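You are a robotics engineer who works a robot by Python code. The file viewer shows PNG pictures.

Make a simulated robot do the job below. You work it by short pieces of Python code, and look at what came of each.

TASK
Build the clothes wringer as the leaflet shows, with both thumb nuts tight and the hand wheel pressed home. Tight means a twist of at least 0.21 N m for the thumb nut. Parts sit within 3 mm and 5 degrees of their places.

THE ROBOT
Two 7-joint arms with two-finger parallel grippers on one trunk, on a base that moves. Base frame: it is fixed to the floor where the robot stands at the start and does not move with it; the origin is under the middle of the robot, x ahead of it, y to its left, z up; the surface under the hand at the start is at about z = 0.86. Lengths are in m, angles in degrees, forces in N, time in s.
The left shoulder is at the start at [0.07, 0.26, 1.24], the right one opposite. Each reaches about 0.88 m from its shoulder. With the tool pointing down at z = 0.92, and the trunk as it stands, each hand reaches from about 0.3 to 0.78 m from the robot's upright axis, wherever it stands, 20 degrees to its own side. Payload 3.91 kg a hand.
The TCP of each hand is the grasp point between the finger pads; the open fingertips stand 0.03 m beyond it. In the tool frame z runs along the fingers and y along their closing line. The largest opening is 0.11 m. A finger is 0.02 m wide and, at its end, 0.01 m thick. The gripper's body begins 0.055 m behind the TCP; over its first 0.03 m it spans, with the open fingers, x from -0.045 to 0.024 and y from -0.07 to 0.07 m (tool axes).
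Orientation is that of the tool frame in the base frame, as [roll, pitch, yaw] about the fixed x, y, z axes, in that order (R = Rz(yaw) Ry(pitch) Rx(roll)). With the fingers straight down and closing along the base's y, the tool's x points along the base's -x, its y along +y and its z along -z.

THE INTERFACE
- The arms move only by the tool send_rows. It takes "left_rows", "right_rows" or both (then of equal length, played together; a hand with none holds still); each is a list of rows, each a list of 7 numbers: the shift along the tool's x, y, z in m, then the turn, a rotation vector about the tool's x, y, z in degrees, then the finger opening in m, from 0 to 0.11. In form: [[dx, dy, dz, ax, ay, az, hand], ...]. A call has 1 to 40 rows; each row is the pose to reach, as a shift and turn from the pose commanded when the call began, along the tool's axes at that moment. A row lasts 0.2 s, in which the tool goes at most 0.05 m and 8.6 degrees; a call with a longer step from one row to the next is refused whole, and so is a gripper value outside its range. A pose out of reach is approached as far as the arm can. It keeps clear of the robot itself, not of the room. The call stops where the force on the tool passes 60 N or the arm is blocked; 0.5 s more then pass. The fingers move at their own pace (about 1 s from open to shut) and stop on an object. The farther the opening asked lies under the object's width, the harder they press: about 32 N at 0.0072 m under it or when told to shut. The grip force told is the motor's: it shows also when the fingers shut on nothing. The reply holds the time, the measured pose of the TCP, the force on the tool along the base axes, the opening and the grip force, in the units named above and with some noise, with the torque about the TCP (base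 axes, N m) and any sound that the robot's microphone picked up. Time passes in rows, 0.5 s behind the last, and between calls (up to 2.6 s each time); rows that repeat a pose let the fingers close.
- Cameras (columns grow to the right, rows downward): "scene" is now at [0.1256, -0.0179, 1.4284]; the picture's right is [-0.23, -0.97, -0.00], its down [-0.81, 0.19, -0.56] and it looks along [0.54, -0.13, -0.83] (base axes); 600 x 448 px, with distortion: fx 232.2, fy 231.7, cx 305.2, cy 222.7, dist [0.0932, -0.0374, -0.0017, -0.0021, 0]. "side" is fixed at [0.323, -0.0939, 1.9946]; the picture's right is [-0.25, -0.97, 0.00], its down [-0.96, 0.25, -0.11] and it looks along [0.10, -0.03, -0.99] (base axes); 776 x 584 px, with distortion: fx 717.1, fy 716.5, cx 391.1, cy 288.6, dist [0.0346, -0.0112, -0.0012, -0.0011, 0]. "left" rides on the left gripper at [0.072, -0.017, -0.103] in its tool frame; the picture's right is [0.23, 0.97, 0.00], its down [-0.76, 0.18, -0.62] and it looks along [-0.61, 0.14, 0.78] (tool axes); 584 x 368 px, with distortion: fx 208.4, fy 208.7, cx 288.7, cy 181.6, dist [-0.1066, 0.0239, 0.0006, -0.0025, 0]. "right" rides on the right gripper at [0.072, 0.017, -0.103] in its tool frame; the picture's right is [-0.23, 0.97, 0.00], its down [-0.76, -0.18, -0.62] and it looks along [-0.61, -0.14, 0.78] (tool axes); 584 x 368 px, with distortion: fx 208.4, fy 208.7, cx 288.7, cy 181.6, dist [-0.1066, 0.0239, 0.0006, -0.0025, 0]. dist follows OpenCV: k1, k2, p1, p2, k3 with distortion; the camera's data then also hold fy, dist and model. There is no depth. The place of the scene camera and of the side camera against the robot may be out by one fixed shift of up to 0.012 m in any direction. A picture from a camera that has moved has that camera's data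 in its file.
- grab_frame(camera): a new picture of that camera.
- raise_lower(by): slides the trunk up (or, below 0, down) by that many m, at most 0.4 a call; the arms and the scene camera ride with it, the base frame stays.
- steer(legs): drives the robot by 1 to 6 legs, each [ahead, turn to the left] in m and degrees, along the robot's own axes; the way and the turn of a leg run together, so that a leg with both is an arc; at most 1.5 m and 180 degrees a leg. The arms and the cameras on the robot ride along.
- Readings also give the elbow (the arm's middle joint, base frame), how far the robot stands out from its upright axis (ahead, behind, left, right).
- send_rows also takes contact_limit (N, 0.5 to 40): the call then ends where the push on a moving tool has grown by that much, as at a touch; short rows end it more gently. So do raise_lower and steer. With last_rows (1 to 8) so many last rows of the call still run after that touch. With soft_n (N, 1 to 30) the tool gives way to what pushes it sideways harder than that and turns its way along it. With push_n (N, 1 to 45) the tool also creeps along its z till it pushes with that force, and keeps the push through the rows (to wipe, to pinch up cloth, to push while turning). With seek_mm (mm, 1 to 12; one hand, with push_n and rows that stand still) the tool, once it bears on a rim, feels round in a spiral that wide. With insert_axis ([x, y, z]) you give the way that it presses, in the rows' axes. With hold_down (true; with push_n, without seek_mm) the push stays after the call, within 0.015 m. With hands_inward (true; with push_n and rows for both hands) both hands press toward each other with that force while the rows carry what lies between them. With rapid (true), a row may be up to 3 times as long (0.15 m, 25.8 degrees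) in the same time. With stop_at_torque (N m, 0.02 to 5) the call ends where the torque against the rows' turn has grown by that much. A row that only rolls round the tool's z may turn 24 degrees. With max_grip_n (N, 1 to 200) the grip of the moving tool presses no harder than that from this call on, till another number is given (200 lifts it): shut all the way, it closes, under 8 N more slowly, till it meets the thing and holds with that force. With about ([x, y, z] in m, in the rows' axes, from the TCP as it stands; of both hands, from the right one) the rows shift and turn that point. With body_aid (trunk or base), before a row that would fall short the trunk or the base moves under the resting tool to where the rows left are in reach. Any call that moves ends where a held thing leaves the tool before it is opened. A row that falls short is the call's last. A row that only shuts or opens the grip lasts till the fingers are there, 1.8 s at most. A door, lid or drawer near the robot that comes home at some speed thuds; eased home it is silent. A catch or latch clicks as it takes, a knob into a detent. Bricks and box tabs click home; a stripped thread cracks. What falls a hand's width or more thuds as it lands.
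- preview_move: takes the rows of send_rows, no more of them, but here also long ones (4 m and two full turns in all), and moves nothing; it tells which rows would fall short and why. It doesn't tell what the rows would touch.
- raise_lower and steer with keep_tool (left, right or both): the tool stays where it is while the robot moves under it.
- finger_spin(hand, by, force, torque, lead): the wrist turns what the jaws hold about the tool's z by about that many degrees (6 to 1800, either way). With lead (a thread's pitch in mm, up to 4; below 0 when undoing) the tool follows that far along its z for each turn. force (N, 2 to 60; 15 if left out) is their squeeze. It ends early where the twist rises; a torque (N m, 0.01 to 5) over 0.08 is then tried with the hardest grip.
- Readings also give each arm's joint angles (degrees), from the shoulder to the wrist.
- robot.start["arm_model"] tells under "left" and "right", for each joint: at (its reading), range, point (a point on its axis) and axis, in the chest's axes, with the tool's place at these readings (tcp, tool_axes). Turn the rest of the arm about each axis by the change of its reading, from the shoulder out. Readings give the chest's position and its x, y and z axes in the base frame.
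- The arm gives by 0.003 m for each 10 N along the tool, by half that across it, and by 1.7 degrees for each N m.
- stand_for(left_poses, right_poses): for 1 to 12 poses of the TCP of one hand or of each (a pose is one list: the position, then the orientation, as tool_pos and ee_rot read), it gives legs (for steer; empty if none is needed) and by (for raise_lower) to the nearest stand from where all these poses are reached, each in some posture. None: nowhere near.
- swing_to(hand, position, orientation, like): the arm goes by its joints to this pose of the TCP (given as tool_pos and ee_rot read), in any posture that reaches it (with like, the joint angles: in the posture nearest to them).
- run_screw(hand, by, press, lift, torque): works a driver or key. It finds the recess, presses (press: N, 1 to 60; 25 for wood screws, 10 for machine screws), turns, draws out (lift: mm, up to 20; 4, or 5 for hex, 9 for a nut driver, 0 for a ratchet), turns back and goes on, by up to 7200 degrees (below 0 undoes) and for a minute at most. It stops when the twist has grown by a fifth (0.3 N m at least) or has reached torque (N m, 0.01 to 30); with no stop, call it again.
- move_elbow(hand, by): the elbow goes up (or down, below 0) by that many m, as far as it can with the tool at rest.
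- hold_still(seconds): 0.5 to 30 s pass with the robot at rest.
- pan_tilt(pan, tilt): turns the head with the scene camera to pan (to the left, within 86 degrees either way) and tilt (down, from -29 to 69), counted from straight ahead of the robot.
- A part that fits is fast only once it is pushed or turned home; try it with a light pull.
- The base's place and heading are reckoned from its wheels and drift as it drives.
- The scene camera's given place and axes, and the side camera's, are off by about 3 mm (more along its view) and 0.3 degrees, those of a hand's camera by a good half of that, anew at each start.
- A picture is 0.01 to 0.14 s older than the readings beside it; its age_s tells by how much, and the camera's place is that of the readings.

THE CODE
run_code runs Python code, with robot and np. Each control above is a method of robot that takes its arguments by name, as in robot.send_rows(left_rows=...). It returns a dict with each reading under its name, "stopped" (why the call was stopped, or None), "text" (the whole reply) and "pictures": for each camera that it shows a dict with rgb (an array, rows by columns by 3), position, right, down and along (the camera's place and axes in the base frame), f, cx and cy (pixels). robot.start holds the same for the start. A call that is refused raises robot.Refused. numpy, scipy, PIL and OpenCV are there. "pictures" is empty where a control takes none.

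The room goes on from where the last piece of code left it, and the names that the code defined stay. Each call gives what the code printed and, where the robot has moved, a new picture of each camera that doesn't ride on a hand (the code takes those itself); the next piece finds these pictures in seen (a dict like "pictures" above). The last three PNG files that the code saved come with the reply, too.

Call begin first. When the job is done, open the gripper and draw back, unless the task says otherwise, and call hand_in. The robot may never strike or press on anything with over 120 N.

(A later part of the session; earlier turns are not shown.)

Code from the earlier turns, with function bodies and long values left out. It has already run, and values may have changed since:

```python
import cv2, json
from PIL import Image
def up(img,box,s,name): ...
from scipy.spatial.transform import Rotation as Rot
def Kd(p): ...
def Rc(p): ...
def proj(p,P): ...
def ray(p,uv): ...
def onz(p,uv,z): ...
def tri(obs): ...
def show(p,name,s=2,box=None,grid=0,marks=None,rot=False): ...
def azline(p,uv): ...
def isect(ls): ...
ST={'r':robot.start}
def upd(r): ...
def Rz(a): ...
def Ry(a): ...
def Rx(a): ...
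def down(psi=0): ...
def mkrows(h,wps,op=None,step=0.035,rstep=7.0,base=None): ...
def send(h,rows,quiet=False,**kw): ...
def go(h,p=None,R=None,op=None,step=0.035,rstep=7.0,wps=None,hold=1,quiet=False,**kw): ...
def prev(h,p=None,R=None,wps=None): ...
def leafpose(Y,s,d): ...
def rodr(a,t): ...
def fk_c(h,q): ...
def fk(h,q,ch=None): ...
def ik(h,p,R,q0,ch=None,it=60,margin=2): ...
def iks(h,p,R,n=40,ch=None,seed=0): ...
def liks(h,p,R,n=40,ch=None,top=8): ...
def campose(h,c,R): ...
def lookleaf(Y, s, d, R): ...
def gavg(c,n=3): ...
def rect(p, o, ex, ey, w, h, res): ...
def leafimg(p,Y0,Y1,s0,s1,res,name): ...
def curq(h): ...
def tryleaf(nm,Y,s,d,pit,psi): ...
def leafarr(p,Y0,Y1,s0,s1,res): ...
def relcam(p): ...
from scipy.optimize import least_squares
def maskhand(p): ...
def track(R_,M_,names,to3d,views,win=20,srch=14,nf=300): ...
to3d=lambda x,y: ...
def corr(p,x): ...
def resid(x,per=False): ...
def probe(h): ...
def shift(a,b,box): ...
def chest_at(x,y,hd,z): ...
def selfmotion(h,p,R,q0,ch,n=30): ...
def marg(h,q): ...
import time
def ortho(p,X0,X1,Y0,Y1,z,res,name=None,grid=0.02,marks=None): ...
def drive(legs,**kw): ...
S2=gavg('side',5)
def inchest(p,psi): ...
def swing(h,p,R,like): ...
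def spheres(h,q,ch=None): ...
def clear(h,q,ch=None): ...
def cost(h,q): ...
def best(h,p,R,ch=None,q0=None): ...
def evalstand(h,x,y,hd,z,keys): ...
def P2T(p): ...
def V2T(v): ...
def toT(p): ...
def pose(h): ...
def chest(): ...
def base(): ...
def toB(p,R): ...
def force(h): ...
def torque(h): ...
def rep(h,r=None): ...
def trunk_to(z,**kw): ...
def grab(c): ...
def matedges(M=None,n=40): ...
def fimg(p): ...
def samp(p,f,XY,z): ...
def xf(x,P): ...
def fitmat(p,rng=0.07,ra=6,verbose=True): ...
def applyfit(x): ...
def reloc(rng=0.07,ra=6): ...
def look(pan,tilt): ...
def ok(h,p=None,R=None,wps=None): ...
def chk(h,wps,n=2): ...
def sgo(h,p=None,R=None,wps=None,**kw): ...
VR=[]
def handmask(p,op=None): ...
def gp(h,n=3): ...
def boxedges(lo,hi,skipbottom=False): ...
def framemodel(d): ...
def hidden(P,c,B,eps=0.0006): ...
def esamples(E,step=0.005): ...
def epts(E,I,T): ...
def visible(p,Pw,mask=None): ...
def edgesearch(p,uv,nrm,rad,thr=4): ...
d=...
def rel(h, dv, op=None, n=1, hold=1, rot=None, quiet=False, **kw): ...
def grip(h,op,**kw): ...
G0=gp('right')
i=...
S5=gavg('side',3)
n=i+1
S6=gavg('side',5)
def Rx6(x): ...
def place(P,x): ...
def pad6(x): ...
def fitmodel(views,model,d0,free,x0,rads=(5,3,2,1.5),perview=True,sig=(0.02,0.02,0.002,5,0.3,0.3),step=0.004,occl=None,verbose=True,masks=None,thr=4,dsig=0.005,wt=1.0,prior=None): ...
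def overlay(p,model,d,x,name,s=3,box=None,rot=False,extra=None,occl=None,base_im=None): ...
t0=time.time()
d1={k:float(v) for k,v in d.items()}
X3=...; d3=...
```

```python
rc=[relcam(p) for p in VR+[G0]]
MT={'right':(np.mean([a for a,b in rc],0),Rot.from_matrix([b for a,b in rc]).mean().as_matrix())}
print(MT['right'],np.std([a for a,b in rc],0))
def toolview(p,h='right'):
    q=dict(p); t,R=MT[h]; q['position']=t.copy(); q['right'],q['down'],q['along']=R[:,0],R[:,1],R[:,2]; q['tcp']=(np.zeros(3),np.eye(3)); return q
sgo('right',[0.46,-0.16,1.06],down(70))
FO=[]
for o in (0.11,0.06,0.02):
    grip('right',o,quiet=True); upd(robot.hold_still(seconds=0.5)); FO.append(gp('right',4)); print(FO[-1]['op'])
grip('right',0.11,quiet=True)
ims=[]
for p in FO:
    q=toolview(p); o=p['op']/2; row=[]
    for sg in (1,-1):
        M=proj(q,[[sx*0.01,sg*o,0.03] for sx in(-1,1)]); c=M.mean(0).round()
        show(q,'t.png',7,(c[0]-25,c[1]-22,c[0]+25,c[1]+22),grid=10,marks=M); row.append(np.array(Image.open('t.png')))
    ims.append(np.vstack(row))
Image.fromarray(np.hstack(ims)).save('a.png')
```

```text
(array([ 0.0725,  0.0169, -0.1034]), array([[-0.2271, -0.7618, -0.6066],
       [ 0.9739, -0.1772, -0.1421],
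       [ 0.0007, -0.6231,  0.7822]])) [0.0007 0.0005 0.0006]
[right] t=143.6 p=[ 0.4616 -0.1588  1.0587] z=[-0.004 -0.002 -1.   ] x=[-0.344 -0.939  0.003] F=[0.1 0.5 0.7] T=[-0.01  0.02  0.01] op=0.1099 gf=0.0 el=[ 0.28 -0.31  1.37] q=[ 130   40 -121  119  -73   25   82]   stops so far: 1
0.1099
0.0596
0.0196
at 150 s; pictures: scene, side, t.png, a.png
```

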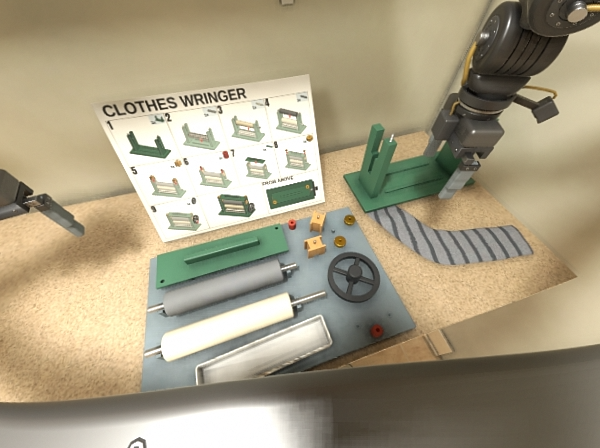

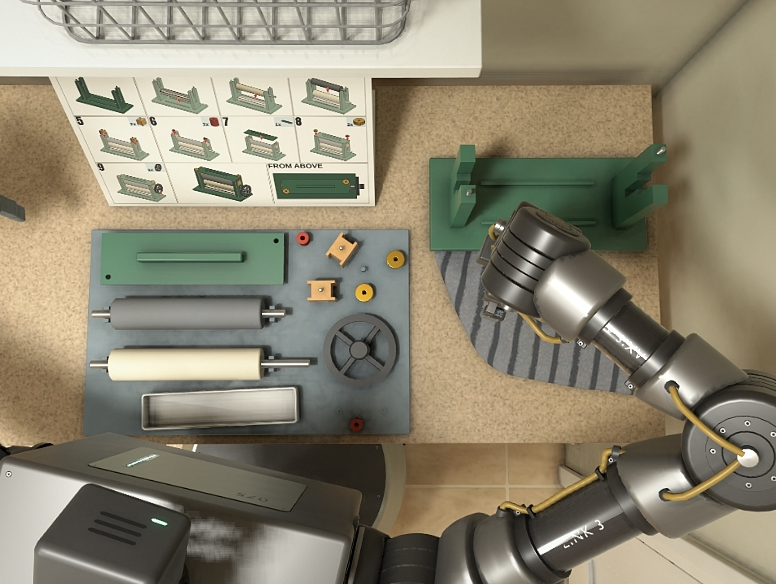

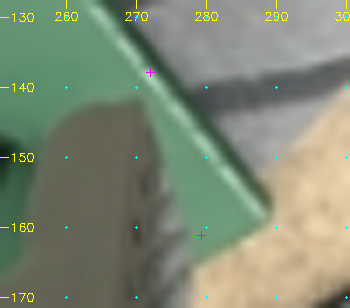

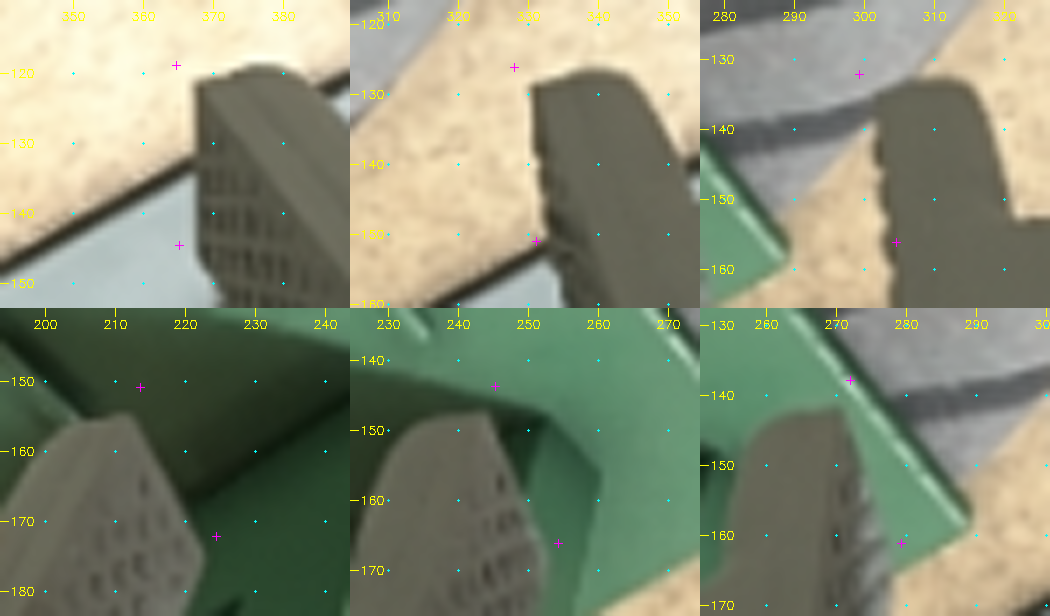

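```python
ob=[(1,.1099,1,(367.3,121.6)),(1,.1099,-1,(367.7,146.3)),(1,.0596,1,(330.6,128.7)),(1,.0196,1,(301.3,134.7)),(-1,.1099,1,(212.0,154.6)),(-1,.1099,-1,(223.0,175.8)),(-1,.0596,1,(243.7,147.5)),(-1,.0196,1,(270.5,141.8))]
q=toolview(FO[0])
def f(x):
    R=Rot.from_rotvec([0,0,x[5]]).as_matrix()
    return np.concatenate([proj(q,R@np.array([sx*x[3],sg*(o/2+x[4]),0.03])+x[:3])[0]-uv for sg,o,sx,uv in ob]+[[x[5]/0.003*0.3]])
s=least_squares(f,[0,0,0,0.01,0,0],x_scale=1e-3); print(s.x*1000,np.round(s.fun,1))
# post in the grip, in the tool frame
def intool(p,x):
    t,R=MT[p['hand']]; Rt=Rc(p)@R.T; pt=p['position']-Rt@t; return pt,Rt
pt,Rt=intool(G0,None); print(Rt.T@(place([0,0.129,0.1865],X3[5])-pt), Rt.T@Rx6(X3[5]))
```

```text
[-1.256  -0.095  -2.1418  9.8295  1.2983 -4.4263] [ 0.1 -0.2  0.1  0.4 -0.2  0.2  0.2  0.2  0.   0.1 -0.1 -0.4 -0.  -0.  -0.1 -0.2 -0.4]
[-0.0013 -0.     -0.0101] [[ 0.0015 -1.     -0.0064]
 [-1.     -0.0015  0.0002]
 [-0.0002  0.0064 -1.    ]]
at 150 s; pictures: none, as the robot has not moved
```

```python
MT0=MT['right']; MT['right']=(MT0[0]+np.array([0.00126,0.0001,0.002]),MT0[1])
def gp(h,n=3):
    p=gavg(h,n); t,R=pose(h); p['given']={k:p[k] for k in ('position','right','down','along')}
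    if h in MT:
        Rcam=R@MT[h][1]; p['position']=t+R@MT[h][0]; p['right'],p['down'],p['along']=Rcam[:,0],Rcam[:,1],Rcam[:,2]
    p['tcp']=(t,R); p['hand']=h; p['op']=ST['r'][h+'_opening']; return p
FD=dict(d3)
KM={'tray':([0.273,0.25,0.9],down(93)),'trayUp':([0.273,0.25,1.05],down(93)),'cream':([0.34,0.30,0.9],down(90)),'plate':([0.503,0.297,0.9],down(90)),'plateUp':([0.48,0.297,1.05],down(90)),'buf':([0.25,0.04,0.9],down(150))}
for st in [(-0.075,0.235,12,1.2),(-0.075,0.235,25,1.2)]: evalstand('right',*st,KM)
```

```text
stand right -0.075 0.235 12 1.2
   tray [ 106.    0. -117.  129.  -59.   -4.  132.] m 15 el [0.4  0.1  1.29] wall 0.418 0.418 shelf 0.142 0.138
   trayUp [ 126.    7. -104.  132.  -59.   20.  135.] m 12 el [0.36 0.05 1.41] wall 0.418 0.418 shelf 0.145 0.121
   cream [ 104.   -0. -116.  110.  -61.    4.  120.] m 23 el [0.4  0.1  1.28] wall 0.418 0.418 shelf 0.148 0.141
   plate [ 101.    1. -121.   75.  -62.   18.   88.] m 22 el [0.41 0.09 1.26] wall 0.418 0.418 shelf 0.157 0.144
   plateUp [ 120.    2. -120.   84.  -64.   32.   94.] m 20 el [0.37 0.08 1.37] wall 0.418 0.418 shelf 0.115 0.103
   buf none
stand right -0.075 0.235 25 1.2
   tray [ 106.    9. -122.  141.  -59.  -11.  146.] m 3 el [0.45 0.15 1.29] wall 0.452 0.452 shelf 0.108 0.101
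   trayUp none
   cream [ 105.   13. -119.  124.  -61.   -1.  132.] m 20 el [0.45 0.13 1.28] wall 0.452 0.452 shelf 0.107 0.095
   plate [ 103.   20. -122.   94.  -62.   11.   98.] m 22 el [0.47 0.09 1.27] wall 0.452 0.452 shelf 0.11 0.087
   plateUp [ 123.   20. -122.  102.  -65.   26.  104.] m 19 el [0.43 0.07 1.38] wall 0.452 0.452 shelf 0.077 0.072
   buf none
at 150 s; pictures: none, as the robot has not moved
```

```python
sgo('right',[0.48,-0.03,1.06],down(90))
drive([[-0.16,17]]); look(0,55); reloc(0.028,3)
sgo('right',[0.36,0.16,1.05],down(93))
sgo('right',[0.275,0.19,1.02],down(93),hold=2); T1=gp('right')
sgo('right',[0.275,0.33,1.02],down(93),hold=2); T2=gp('right')
show(T1,'a.png',2.5,(60,0,540,260),rot=True); show(T2,'b.png',2.5,(60,0,540,260),rot=True)
```

```text
[right] t=151.6 p=[ 0.482  -0.0292  1.0615] z=[ 0.003  0.002 -1.   ] x=[-0.    -1.    -0.002] F=[-0.3  0.  -0.4] T=[ 0.01  0.01 -0.01] op=0.1101 gf=0.1 el=[ 0.35 -0.22  1.39] q=[ 127   23 -114  119  -66   26   82]   stops so far: 1
base [-0.0861  0.236   5.3724] out [0.524, 0.284, 0.664, 0.455] None
[left] t=153.7 p=[0.2464 0.6936 1.0387] z=[-0.002  0.003 -1.   ] x=[0.901 0.433 0.   ] F=[-0.1  1.  -0.3] T=[0.04 0.01 0.02] op=0.11 gf=0.0 el=[0.06 0.84 1.33] q=[ 146   62 -136  132  -80   21   -9]   stops so far: 1
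[right] t=153.7 p=[0.3823 0.1172 1.0592] z=[-0.002  0.005 -1.   ] x=[ 0.305 -0.952 -0.005] F=[0.2 0.1 0.4] T=[0.02 0.01 0.  ] op=0.1101 gf=0.0 el=[ 0.32 -0.11  1.39] q=[ 127   23 -114  119  -66   26   82]   stops so far: 1
mat fit [ 0.7 -0.7] 1.39 n [39, 8, 33, 39] res [0.1, 1.0, 1.4, 0.9]
base now [-0.0816  0.2435  3.9846]
[right] t=155.7 p=[0.3598 0.1602 1.0504] z=[ 0.005  0.    -1.   ] x=[ 0.049 -0.999  0.   ] F=[-1.1 -0.3  0. ] T=[ 0.01 -0.01  0.01] op=0.1101 gf=0.0 el=[ 0.32 -0.07  1.38] q=[ 125   17 -109  120  -66   24  104]   stops so far: 1
[right] t=157.0 p=[0.2742 0.1895 1.0199] z=[-0.004  0.002 -1.   ] x=[ 0.056 -0.998 -0.002] F=[-0.1 -0.1 -0.3] T=[-0.02 -0.03  0.01] op=0.1101 gf=0.1 el=[ 0.34 -0.02  1.38] q=[ 123   10 -104  134  -62   18  125]   stops so far: 1
[right] t=158.6 p=[0.2758 0.3276 1.0196] z=[-0.005  0.001 -1.   ] x=[ 0.056 -0.998 -0.002] F=[-0.7 -0.2 -0.6] T=[ 0.02  0.01 -0.02] op=0.1101 gf=0.1 el=[0.32 0.1  1.37] q=[ 122  -10 -102  111  -61   23  124]   stops so far: 1
at 159 s; pictures: scene, side, a.png, b.png
```

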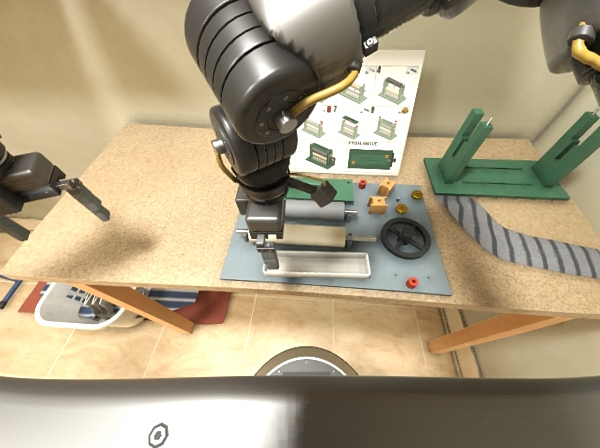

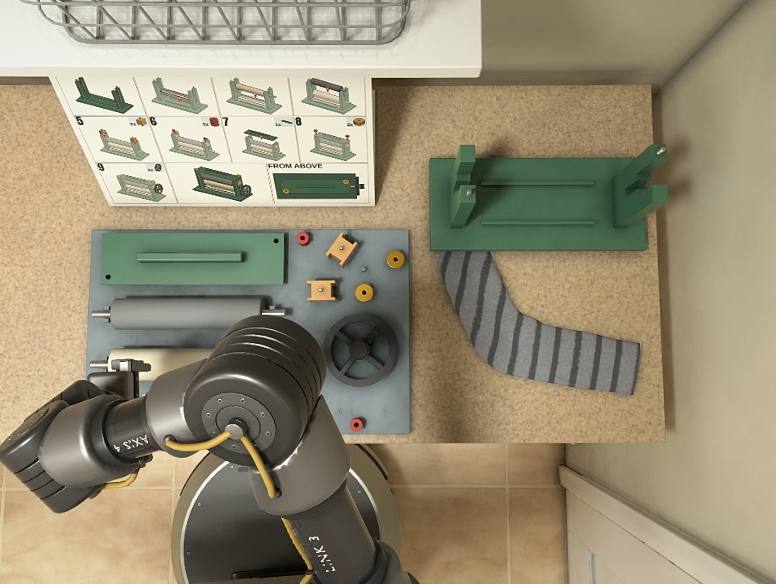

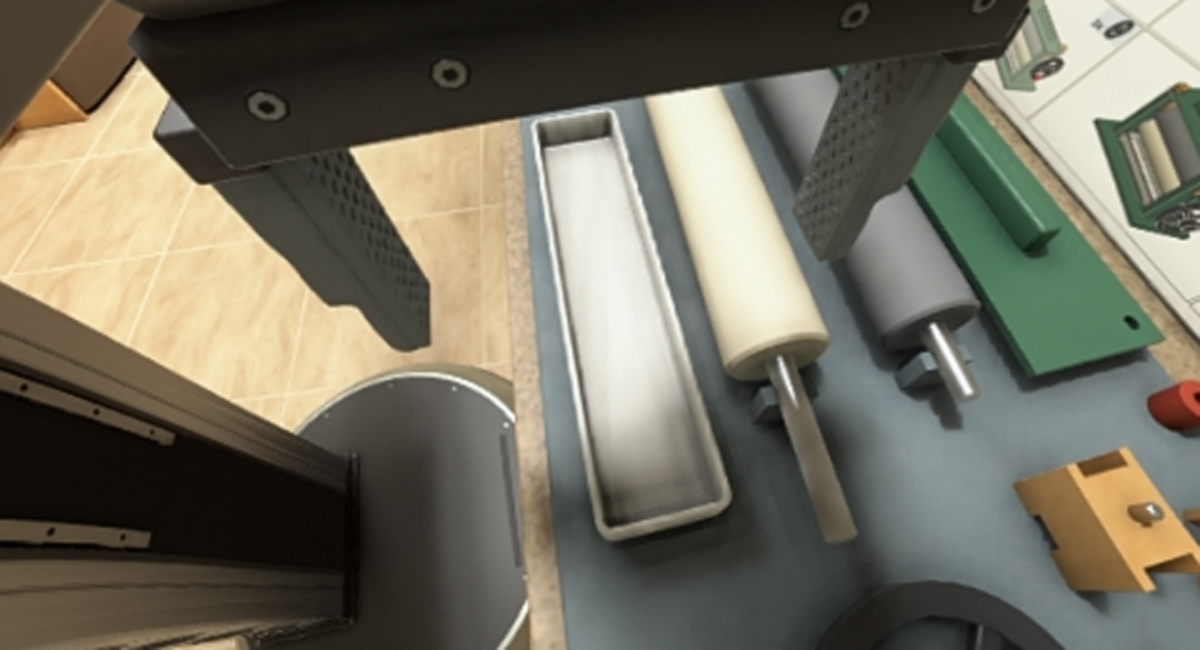

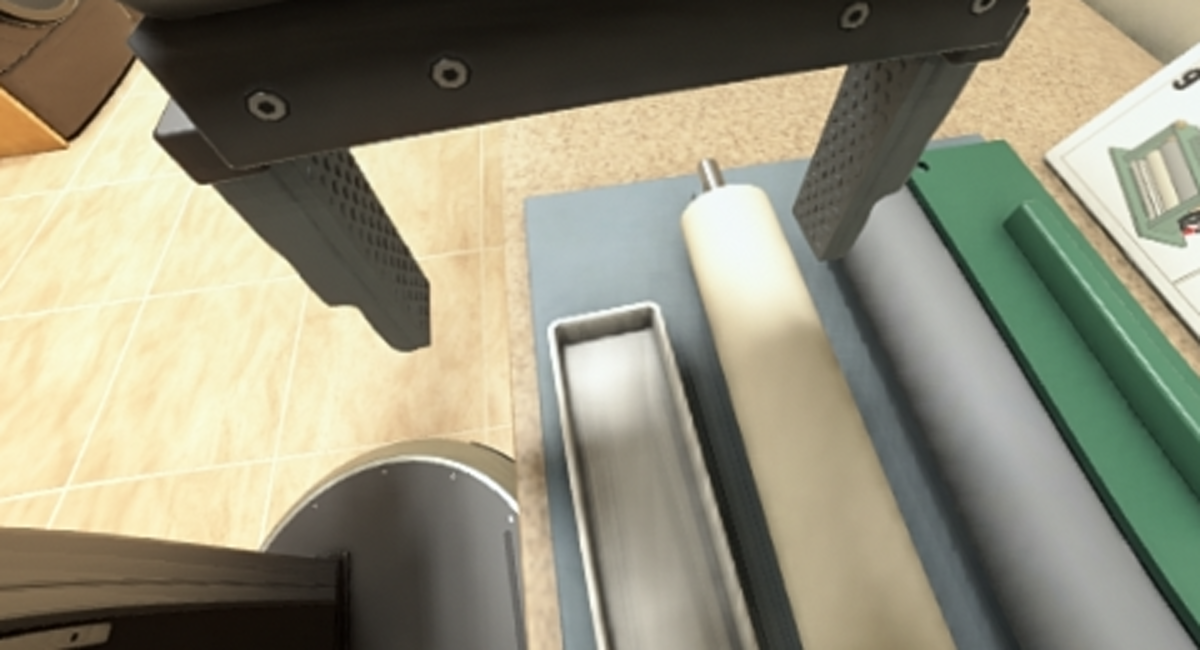

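```python
def traymodel(d):
    w,l,h,c=d['w'],d['l'],d['h'],0.005; E=[]
    for sg in (1,-1):
        E.append((np.array([sg*w,-l+c,h]),np.array([sg*w,l-c,h]))); E.append((np.array([-w+c,sg*l,h]),np.array([w-c,sg*l,h])))
    return E,[]
def unrot(uv,s,box): # pixel in a rot=True crop -> picture pixel
    return (box[2]-(uv[0]+.5)/s-.5,box[3]-(uv[1]+.5)/s-.5)
bx=(60,0,540,260)
print('rim corner',tri([(T1,unrot((531,117),2.5,bx)),(T2,unrot((548,323),2.5,bx))]),tri([(T1,unrot((612,109),2.5,bx)),(T2,unrot((657,301),2.5,bx))]))
print('floor corner',tri([(T1,unrot((545,148),2.5,bx)),(T2,unrot((565,347),2.5,bx))]))
TD=dict(w=0.0265,l=0.116,h=0.025)
d,X=fitmodel([T1,T2],traymodel,TD,['w','l','h'],[0.273,0.25,0.864,2.8],rads=(8,4,2,1.5),perview=False,sig=(0.02,0.02,1e-5,5,0.2,0.2))
overlay(T1,traymodel,d,X[0],'a.png',5,rot=True);overlay(T2,traymodel,d,X[0],'b.png',5,rot=True);
ds,Xs=fitmodel([S2],traymodel,d,['w','l'],[0.273,0.25,0.864,2.8],rads=(2,1.5),sig=(0.02,0.02,1e-5,5,0.01,0.01))
fitmat(T1,0.007,0); fitmat(T2,0.007,0)
```

```text
rim corner (array([0.2442, 0.3582, 0.9012]), [array([-0.3,  0. ]), array([ 0.4, -0. ])]) (array([0.2959, 0.3638, 0.8945]), [array([-0.5,  0.1]), array([ 0.6, -0.1])])
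floor corner (array([0.2492, 0.3571, 0.8737]), [array([-0.2,  0. ]), array([ 0.2, -0. ])])
{'w': 26.7, 'l': 116.9, 'h': 20.1} n [116, 73] mad 0.14
[[ 0.277   0.2488  0.864   2.4641  0.0014 -0.0011]]
{'w': 27.3, 'l': 116.5} n [128] mad 0.17
[[ 0.273   0.2502  0.864   2.5513 -0.      0.    ]]
mat fit [   6.9 -963.9] 0.35 n [25, 5, 0, 0] res [0.2, 2.9, None, None]
mat fit [1.3 0.3] 0.2 n [18, 0, 0, 26] res [-0.0, None, None, -0.0]
at 159 s; pictures: a.png, b.png
```

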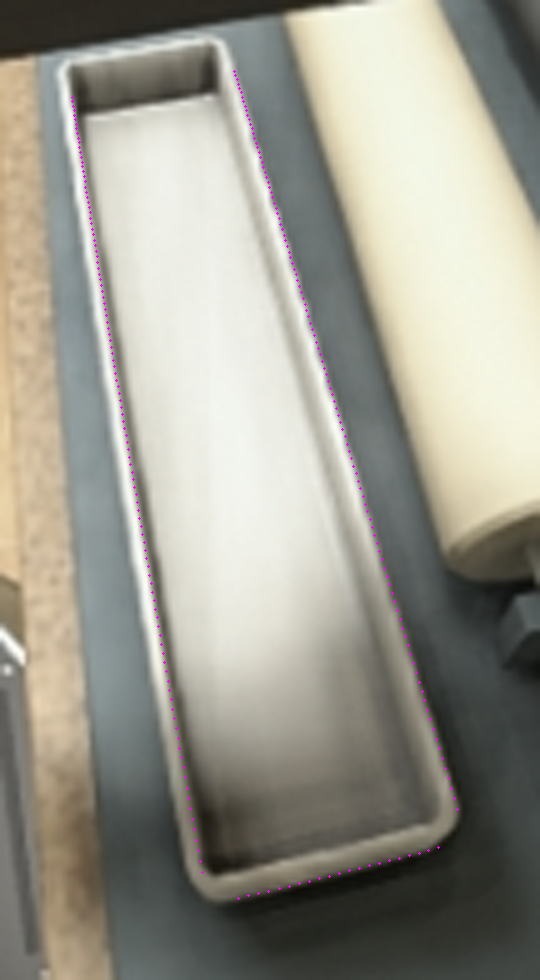

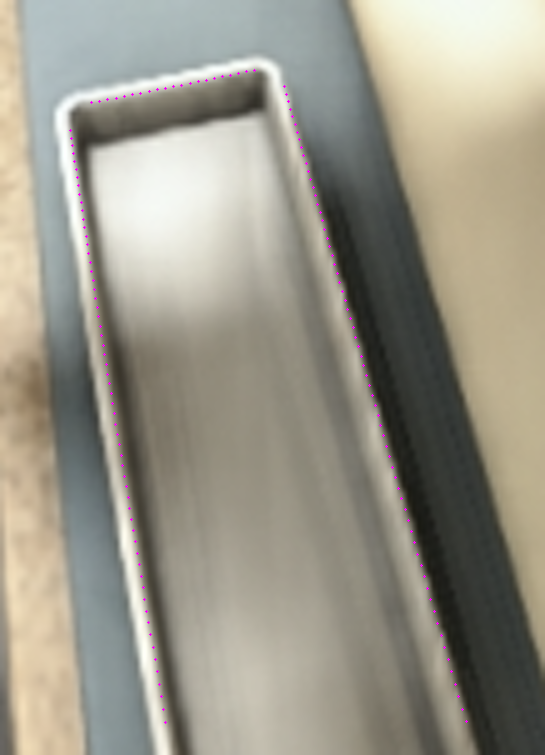

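```python
def handmask(p,op=None):
    m=np.full(p['rgb'].shape[:2],255,np.uint8); h=p.get('hand')
    if h is None: return m
    t,R=p['tcp']; o=p.get('op',0.11)/2
    def hull(P):
        uv=proj(p,t+np.array(P)@R.T); cv2.fillConvexPoly(m,cv2.convexHull(np.round(uv).astype(np.int32)),0)
    for sg in (-1,1):
        hull([[x,sg*(o+y),0.0305] for x in(-.0105,.0105) for y in(0.0005,.012)]+[[x,sg*(o+y),-0.056] for x in(-.013,.013) for y in(0.0005,.02)])
    poly=np.array([[0,368],[584,368],[584,250],[490,250],[470,215],[460,203],[290,208],[135,182],[90,172],[80,215],[0,215]]) if h=='left' else np.array([[0,368],[584,368],[584,215],[500,215],[480,188],[445,191],[340,208],[250,222],[140,233],[125,236],[110,270],[0,270]])
    cv2.fillPoly(m,[poly],0); return m
def traymodel(d):
    h,c=d['h'],0.005; E=[]
    for w,l in ((d['w'],d['l']),(d['w']-d['t'],d['l']-d['t'])):
        for sg in (1,-1):
            E.append((np.array([sg*w,-l+c,h]),np.array([sg*w,l-c,h]))); E.append((np.array([-w+c,sg*l,h]),np.array([w-c,sg*l,h])))
    return E,[]
sgo('right',[0.30,0.25,1.0],down(15),hold=2); T3=gp('right')
TD=dict(w=0.027,l=0.116,h=0.03,t=0.003)
d,X=fitmodel([T1,T2,T3],traymodel,TD,['w','l','h','t'],[0.2735,0.248,0.865,2.6],rads=(2,1.5,1,1),perview=True,sig=(0.001,0.001,0.0007,.3,0.2,0.2))
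overlay(T1,traymodel,d,X[0],'a.png',5,rot=True);overlay(T3,traymodel,d,X[2],'b.png',4,rot=True);
```

```text
no ik
Traceback (most recent call last):
  File "code48", line 18, in <module>
    sgo('right',[0.30,0.25,1.0],down(15),hold=2); T3=gp('right')
    ~~~^^^^^^^^^^^^^^^^^^^^^^^^^^^^^^^^^^^^^^^^^
  File "code33", line 18, in sgo
    assert chk(h,w) and ok(h,wps=w),'unsafe'
           ^^^^^^^^^^^^^^^^^^^^^^^^
AssertionError: unsafe
at 159 s; pictures: none, as the robot has not moved
```

```python
sgo('right',[0.28,0.24,1.02],down(168),hold=2); T3=gp('right')
TD=dict(w=0.027,l=0.116,h=0.03,t=0.003)
d,X=fitmodel([T1,T2,T3],traymodel,TD,['w','l','h','t'],[0.2735,0.248,0.865,2.6],rads=(2,1.5,1,1),perview=True,sig=(0.001,0.001,0.0007,.3,0.2,0.2))
overlay(T1,traymodel,d,X[0],'a.png',5,rot=True);overlay(T3,traymodel,d,X[2],'b.png',4,rot=True);
```

```text
[right] t=161.3 p=[0.2797 0.2437 1.02  ] z=[ 0.008 -0.005 -1.   ] x=[ 0.978 -0.208  0.009] F=[0.1 0.4 0.1] T=[-0.01  0.02 -0.01] op=0.1101 gf=0.0 el=[0.32 0.03 1.39] q=[ 126    2 -108  126  -56   19   51]   stops so far: 1
{'w': 27.0, 'l': 116.9, 'h': 28.4, 't': 3.1} n [223, 131, 203] mad 0.15
[[ 0.2745  0.2481  0.8649  2.5997  0.0003  0.0181]
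 [ 0.2752  0.2476  0.8651  2.5867 -0.0022  0.0237]
 [ 0.2745  0.2481  0.865   2.6545  0.0191  0.0137]]
at 161 s; pictures: scene, side, a.png, b.png
```

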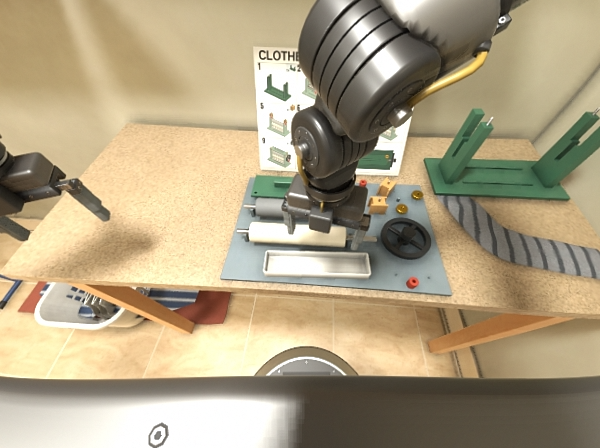

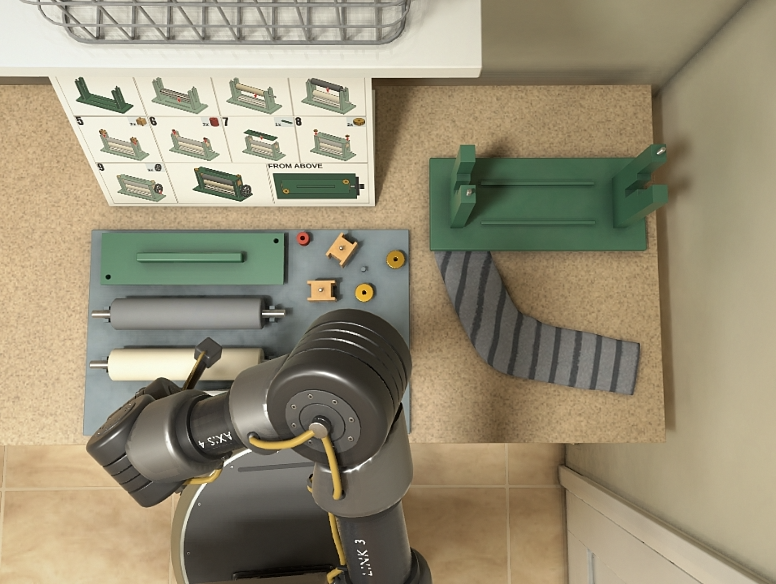

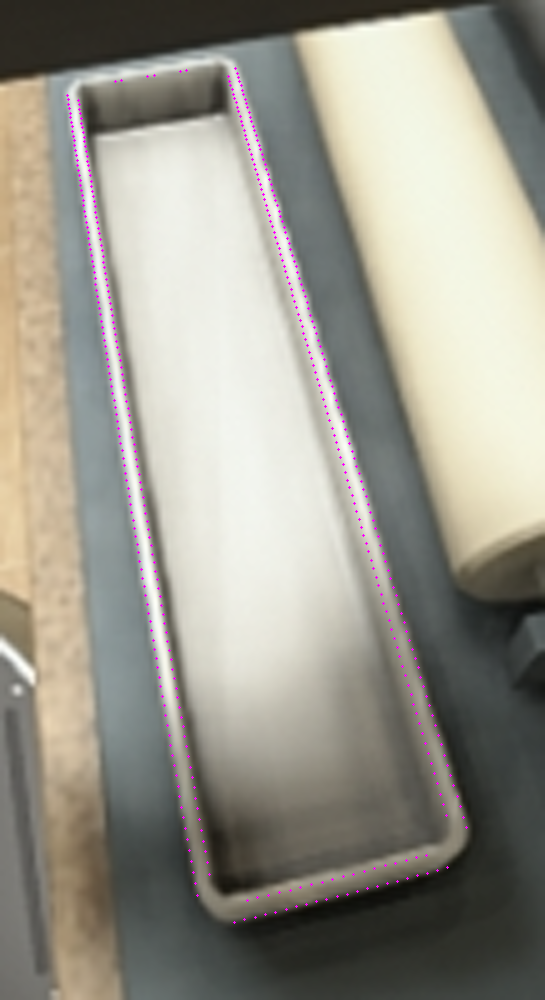

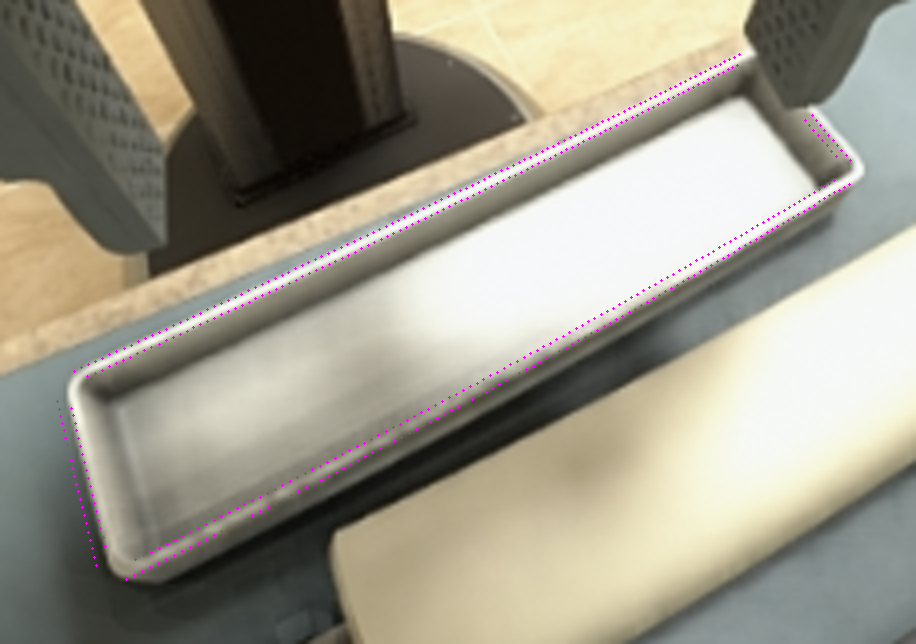

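```python
import inspect
def callm(model,d,c): return model(d,c) if model.__code__.co_argcount==2 else model(d)
def fitmodel(views,model,d0,free,x0,rads=(5,3,2,1.5),perview=True,sig=(0.02,0.02,0.002,5,0.3,0.3),step=0.004,occl=None,verbose=True,masks=None,thr=4,dsig=0.005,wt=1.0,prior=None):
    d=dict(d0); nv=len(views); X=pad6(x0)
    if perview and len(X)==1: X=np.repeat(X,nv,0)
    X0=X.copy() if prior is None else pad6(prior); sig=np.array(sig,float)
    masks=[cv2.erode(handmask(p) if masks is None else np.minimum(handmask(p),masks[j]),np.ones((3,3),np.uint8)) for j,p in enumerate(views)]
    for rad in rads:
        O=[]
        for j,p in enumerate(views):
            x=X[j if perview else 0]; c=Rx6(x).T@(p['position']-x[:3]); E,B=callm(model,d,c); I,T=esamples(E,step); P,Dv=epts(E,I,T); Pw=place(P,x)
            v,uv=visible(p,Pw,masks[j]); v&=~hidden(P,c,B+(occl or []))
            tg=proj(p,place(P+Dv/np.linalg.norm(Dv,axis=1,keepdims=True)*1e-3,x))-uv; L=np.linalg.norm(tg,axis=1); v&=L>0.15; tg/=np.maximum(L,1e-9)[:,None]; n=np.c_[-tg[:,1],tg[:,0]]
            ii=np.where(v)[0]; off,good,st=edgesearch(p,uv[ii],n[ii],rad,thr); ii=ii[good]
            O.append((ii,uv[ii]+n[ii]*off[good][:,None],n[ii],wt*np.clip(st[good]/15,0.3,1),I[ii],T[ii],c,P[ii]))
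        fs=max(0.3,rad/5); cache={}
        def fun(z,raw=False):
            dd=dict(d); dd.update({k:z[i] for i,k in enumerate(free)}); XX=z[len(free):].reshape(-1,6); r=[]
            for j,p in enumerate(views):
                ii,uv,n,w,I,T,c,P=O[j]
                if free:
                    key=(j,tuple(z[:len(free)]))
                    if key not in cache: cache[key]=epts(callm(model,dd,c)[0],I,T)[0]
                    P=cache[key]
                r.append(w*np.sum((proj(p,place(P,XX[j if perview else 0]))-uv)*n,1))
            r=np.concatenate(r)
            if raw: return r
            r=np.sign(r)*np.sqrt(np.log1p((r/fs)**2))*0.35
            return np.r_[r,((XX-X0)/sig).ravel(),[(z[i]-d0[k])/dsig for i,k in enumerate(free)]]
        s=least_squares(fun,np.r_[[d[k] for k in free],X.ravel()],x_scale=np.r_[[1e-3]*len(free),[1e-3,1e-3,1e-3,0.3,.3,.3]*len(X)],max_nfev=25)
        d.update({k:float(s.x[i]) for i,k in enumerate(free)}); X=s.x[len(free):].reshape(-1,6)
    if verbose: print({k:round(d[k]*1000,1) for k in free},'n',[len(o[0]) for o in O],'mad',round(float(np.median(np.abs(fun(s.x,True)))),2),X if len(X)==1 else '\n'+str(X))
    return d,X
def overlay(p,model,d,x,name,s=3,box=None,rot=False,extra=None,occl=None,base_im=None,col=(255,0,255),step=0.002):
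    c=Rx6(x).T@(p['position']-x[:3]); E,B=callm(model,d,c); I,T=esamples(E,step); P,_=epts(E,I,T); Pw=place(P,x); v,uv=visible(p,Pw,handmask(p)); v&=~hidden(P,c,B+(occl or []))
    img=p['rgb']
    if box is None:
        lo=np.maximum(uv[v].min(0)-15,0);hi=np.minimum(uv[v].max(0)+15,img.shape[1::-1]); box=(*lo,*hi)
    x0,y0,x1,y1=[int(b) for b in box]; im=cv2.resize(np.ascontiguousarray(img[y0:y1,x0:x1]),None,fx=s,fy=s,interpolation=cv2.INTER_CUBIC) if base_im is None else base_im
    for u in uv[v]: cv2.circle(im,(int(round((u[0]-x0+.5)*s-.5)),int(round((u[1]-y0+.5)*s-.5))),1,col,-1)
    if extra is not None:
        for u in proj(p,extra): cv2.drawMarker(im,(int(round((u[0]-x0+.5)*s-.5)),int(round((u[1]-y0+.5)*s-.5))),(0,255,255),cv2.MARKER_CROSS,11,1)
    if name: Image.fromarray(np.ascontiguousarray(im[::-1,::-1] if rot else im)).save(name)
    return im
def cyl(r,a0,a1,c,ax=1,ctr=(0,0),ends=(True,True),sil=True,n=24,ch=0.0):
    # cylinder along axis ax from a0 to a1; returns silhouette lines and visible end arcs for a camera at c
    o=[a for a in range(3) if a!=ax]
    def pt(t,a,rr=r):
        P=np.zeros(3); P[ax]=a; P[o[0]]=ctr[0]+rr*np.cos(t); P[o[1]]=ctr[1]+rr*np.sin(t); return P
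    cx,cy=c[o[0]]-ctr[0],c[o[1]]-ctr[1]; D=np.hypot(cx,cy); t0=np.arctan2(cy,cx); al=np.arccos(min(r/D,0.999)); E=[]
    if sil:
        for sg in (1,-1): E.append((pt(t0+sg*al,a0+ch),pt(t0+sg*al,a1-ch)))
    for e,a,facing in ((ends[0],a0,c[ax]<a0),(ends[1],a1,c[ax]>a1)):
        if not e: continue
        ts=np.linspace(t0-np.pi,t0+np.pi,n+1) if facing else np.linspace(t0-al*.9,t0+al*.9,n//2+1)
        E+=[(pt(ts[i],a),pt(ts[i+1],a)) for i in range(len(ts)-1)]
    return E
def rollermodel(d,c):
    r,l=d['r'],d['l']; E=cyl(r,-l,l,c,ch=0.003)
    E+=cyl(d['rs'],l+0.012,d['lp'],c,ends=(False,True),n=8)+cyl(d['rs'],-d['lm'],-l-0.012,c,ends=(True,False),n=8)
    k=r*0.72
    return E,[([-k,-l+0.001,-k],[k,l-0.001,k]),([-r*.92,-l+.001,-r*.38],[r*.92,l-.001,r*.38]),([-r*.38,-l+.001,-r*.92],[r*.38,l-.001,r*.92])]
CD=dict(r=0.0245,l=0.116,rs=0.006,lp=0.145,lm=0.19)
d,X=fitmodel([T1,T2,T3],rollermodel,CD,['r','l','lp','lm'],[0.341,0.302,0.893,0],rads=(6,4,2,1.5),perview=False,sig=(0.01,0.01,0.01,1,0.2,0.01))
overlay(T1,rollermodel,d,X[0],'a.png',4,rot=True);overlay(T2,rollermodel,d,X[0],'b.png',4,rot=True);overlay(T3,rollermodel,d,X[0],'c.png',3,rot=True);
```

```text
{'r': 23.7, 'l': 110.1, 'lp': 143.3, 'lm': 190.0} n [131, 106, 140] mad 0.18 [[0.3412 0.2976 0.9001 0.1434 0.2239 0.    ]]
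at 161 s; pictures: a.png, b.png, c.png
```

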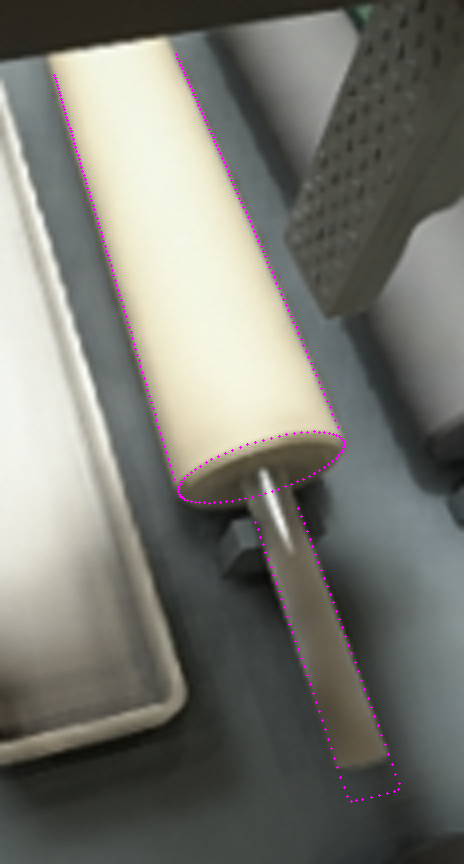

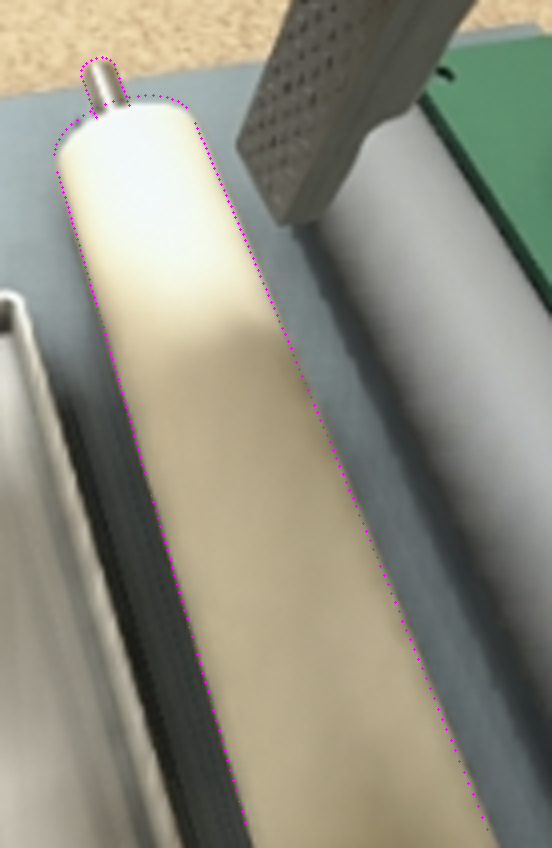

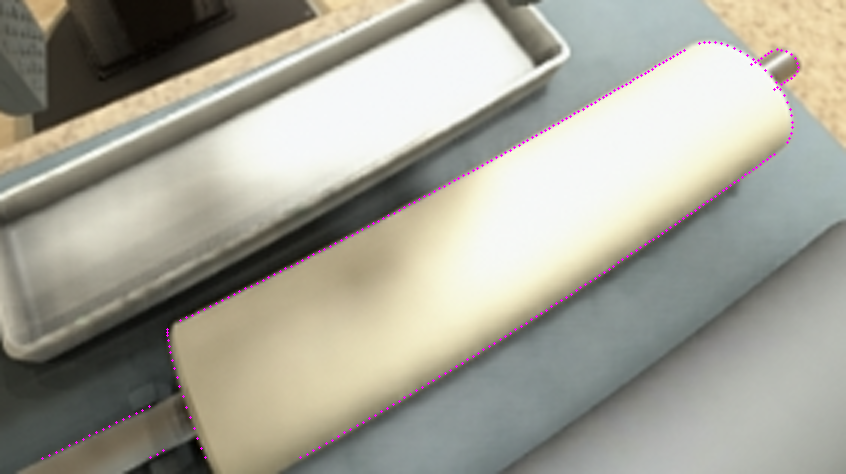

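```python
TD=dict(w=0.027,l=0.1163,h=0.0284,t=0.0031); CD=dict(r=0.024,l=0.111,rs=0.006,lp=0.143,lm=0.184)
XT=np.array([0.2746,0.2485,0.865,2.6,0,0])
g=place([-0.0255,0,0],XT)
sgo('right',[g[0],g[1],0.96],down(92.6),op=0.024,hold=2)
p=gp('right'); d,X=fitmodel([p],traymodel,TD,[],XT,rads=(3,2,1),sig=(0.003,0.003,0.001,.5,0.2,0.2))
overlay(p,traymodel,TD,X[0],'a.png',4,rot=True,box=(180,0,380,230));
```

```text
[right] t=164.0 p=[0.25   0.2462 0.9604] z=[ 0.002  0.005 -1.   ] x=[ 0.043 -0.999 -0.005] F=[-0.1  0.5 -0.2] T=[0.02 0.01 0.  ] op=0.0237 gf=0.0 el=[0.34 0.07 1.34] q=[ 118   -3 -109  130  -57    9  133]   stops so far: 1
{} n [95] mad 0.21 [[0.2749 0.2485 0.8648 2.3695 0.0197 0.0076]]
at 164 s; pictures: scene, side, a.png
```

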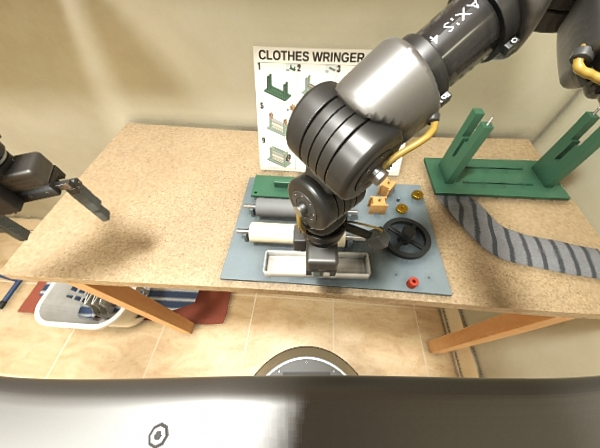

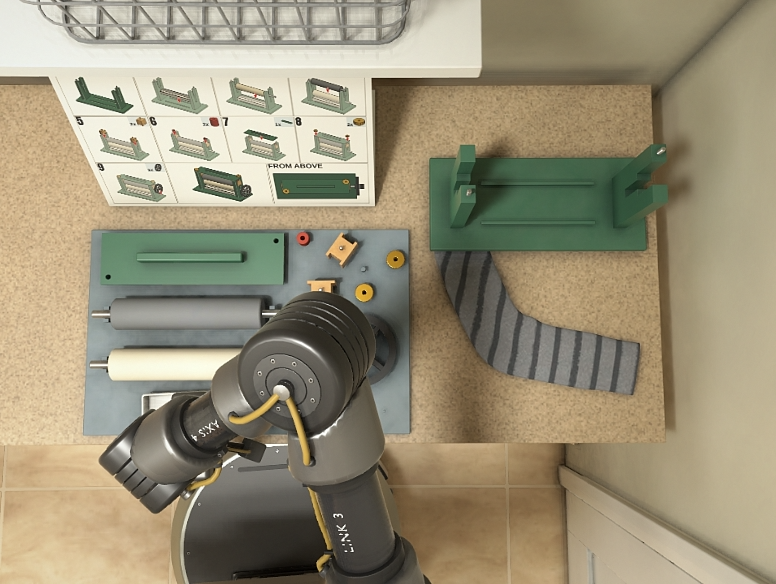

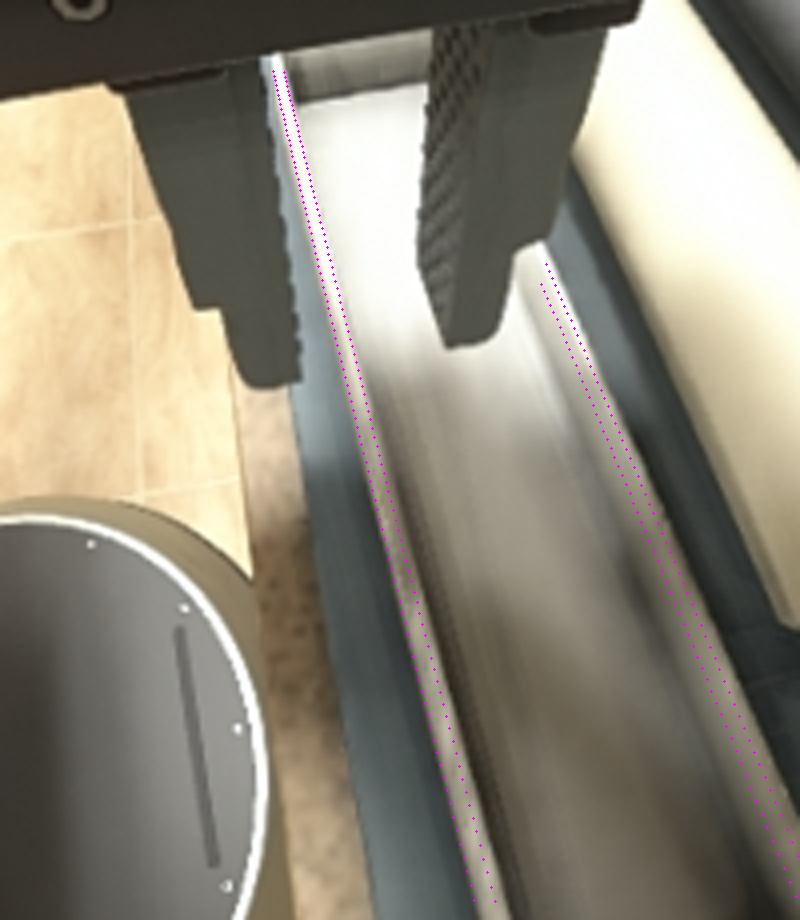

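```python
g=place([-0.0255,0,0],[0.2749,0.2485,0.865,2.5])
go('right',[g[0],g[1],0.905],down(92.5),contact_limit=6,hold=2)
grip('right',0.0); pg=pose('right')
rel('right',[0,0,0.025],n=4,hold=4)
p=gp('right'); t,R=p['tcp']
x0=np.r_[XT[:2]+(t-pg[0])[:2],0.865+(t-pg[0])[2],2.5,0,0]
d,X=fitmodel([p],traymodel,TD,[],x0,rads=(4,2,1),sig=(0.003,0.001,0.002,1,2,2))
overlay(p,traymodel,TD,X[0],'a.png',4,rot=True,box=(150,0,380,230)); print(pg[0]-place([0,0,0],XT))
```

```text
[right] t=166.8 p=[0.246  0.2481 0.905 ] z=[ 0.002 -0.003 -1.   ] x=[ 0.042 -0.999  0.003] F=[ 0.5  1.2 -0.1] T=[ 0.01 -0.02  0.  ] op=0.0237 gf=0.1 el=[0.36 0.09 1.3 ] q=[ 110   -6 -114  128  -57    1  132]   stops so far: 1
[right] t=168.0 p=[0.2462 0.2483 0.905 ] z=[ 0.002 -0.003 -1.   ] x=[ 0.042 -0.999  0.003] F=[ 0.   0.8 -0.2] T=[ 0.01 -0.03  0.02] op=0.002 gf=31.6 el=[0.36 0.09 1.3 ] q=[ 110   -6 -114  128  -57    1  132]   stops so far: 1
[right] t=169.7 p=[0.248  0.2488 0.9268] z=[ 0.    -0.003 -1.   ] x=[ 0.042 -0.999  0.003] F=[ 0.5  0.1 -0.8] T=[-0.02 -0.    0.02] op=0.002 gf=31.5 el=[0.35 0.08 1.32] q=[ 114   -5 -112  129  -57    4  132]   stops so far: 1
{} n [65] mad 0.13 [[ 0.277   0.249   0.8879  2.4418 -0.5192 -0.7625]]
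[-0.0284 -0.0002  0.04  ]
at 170 s; pictures: scene, side, a.png
```

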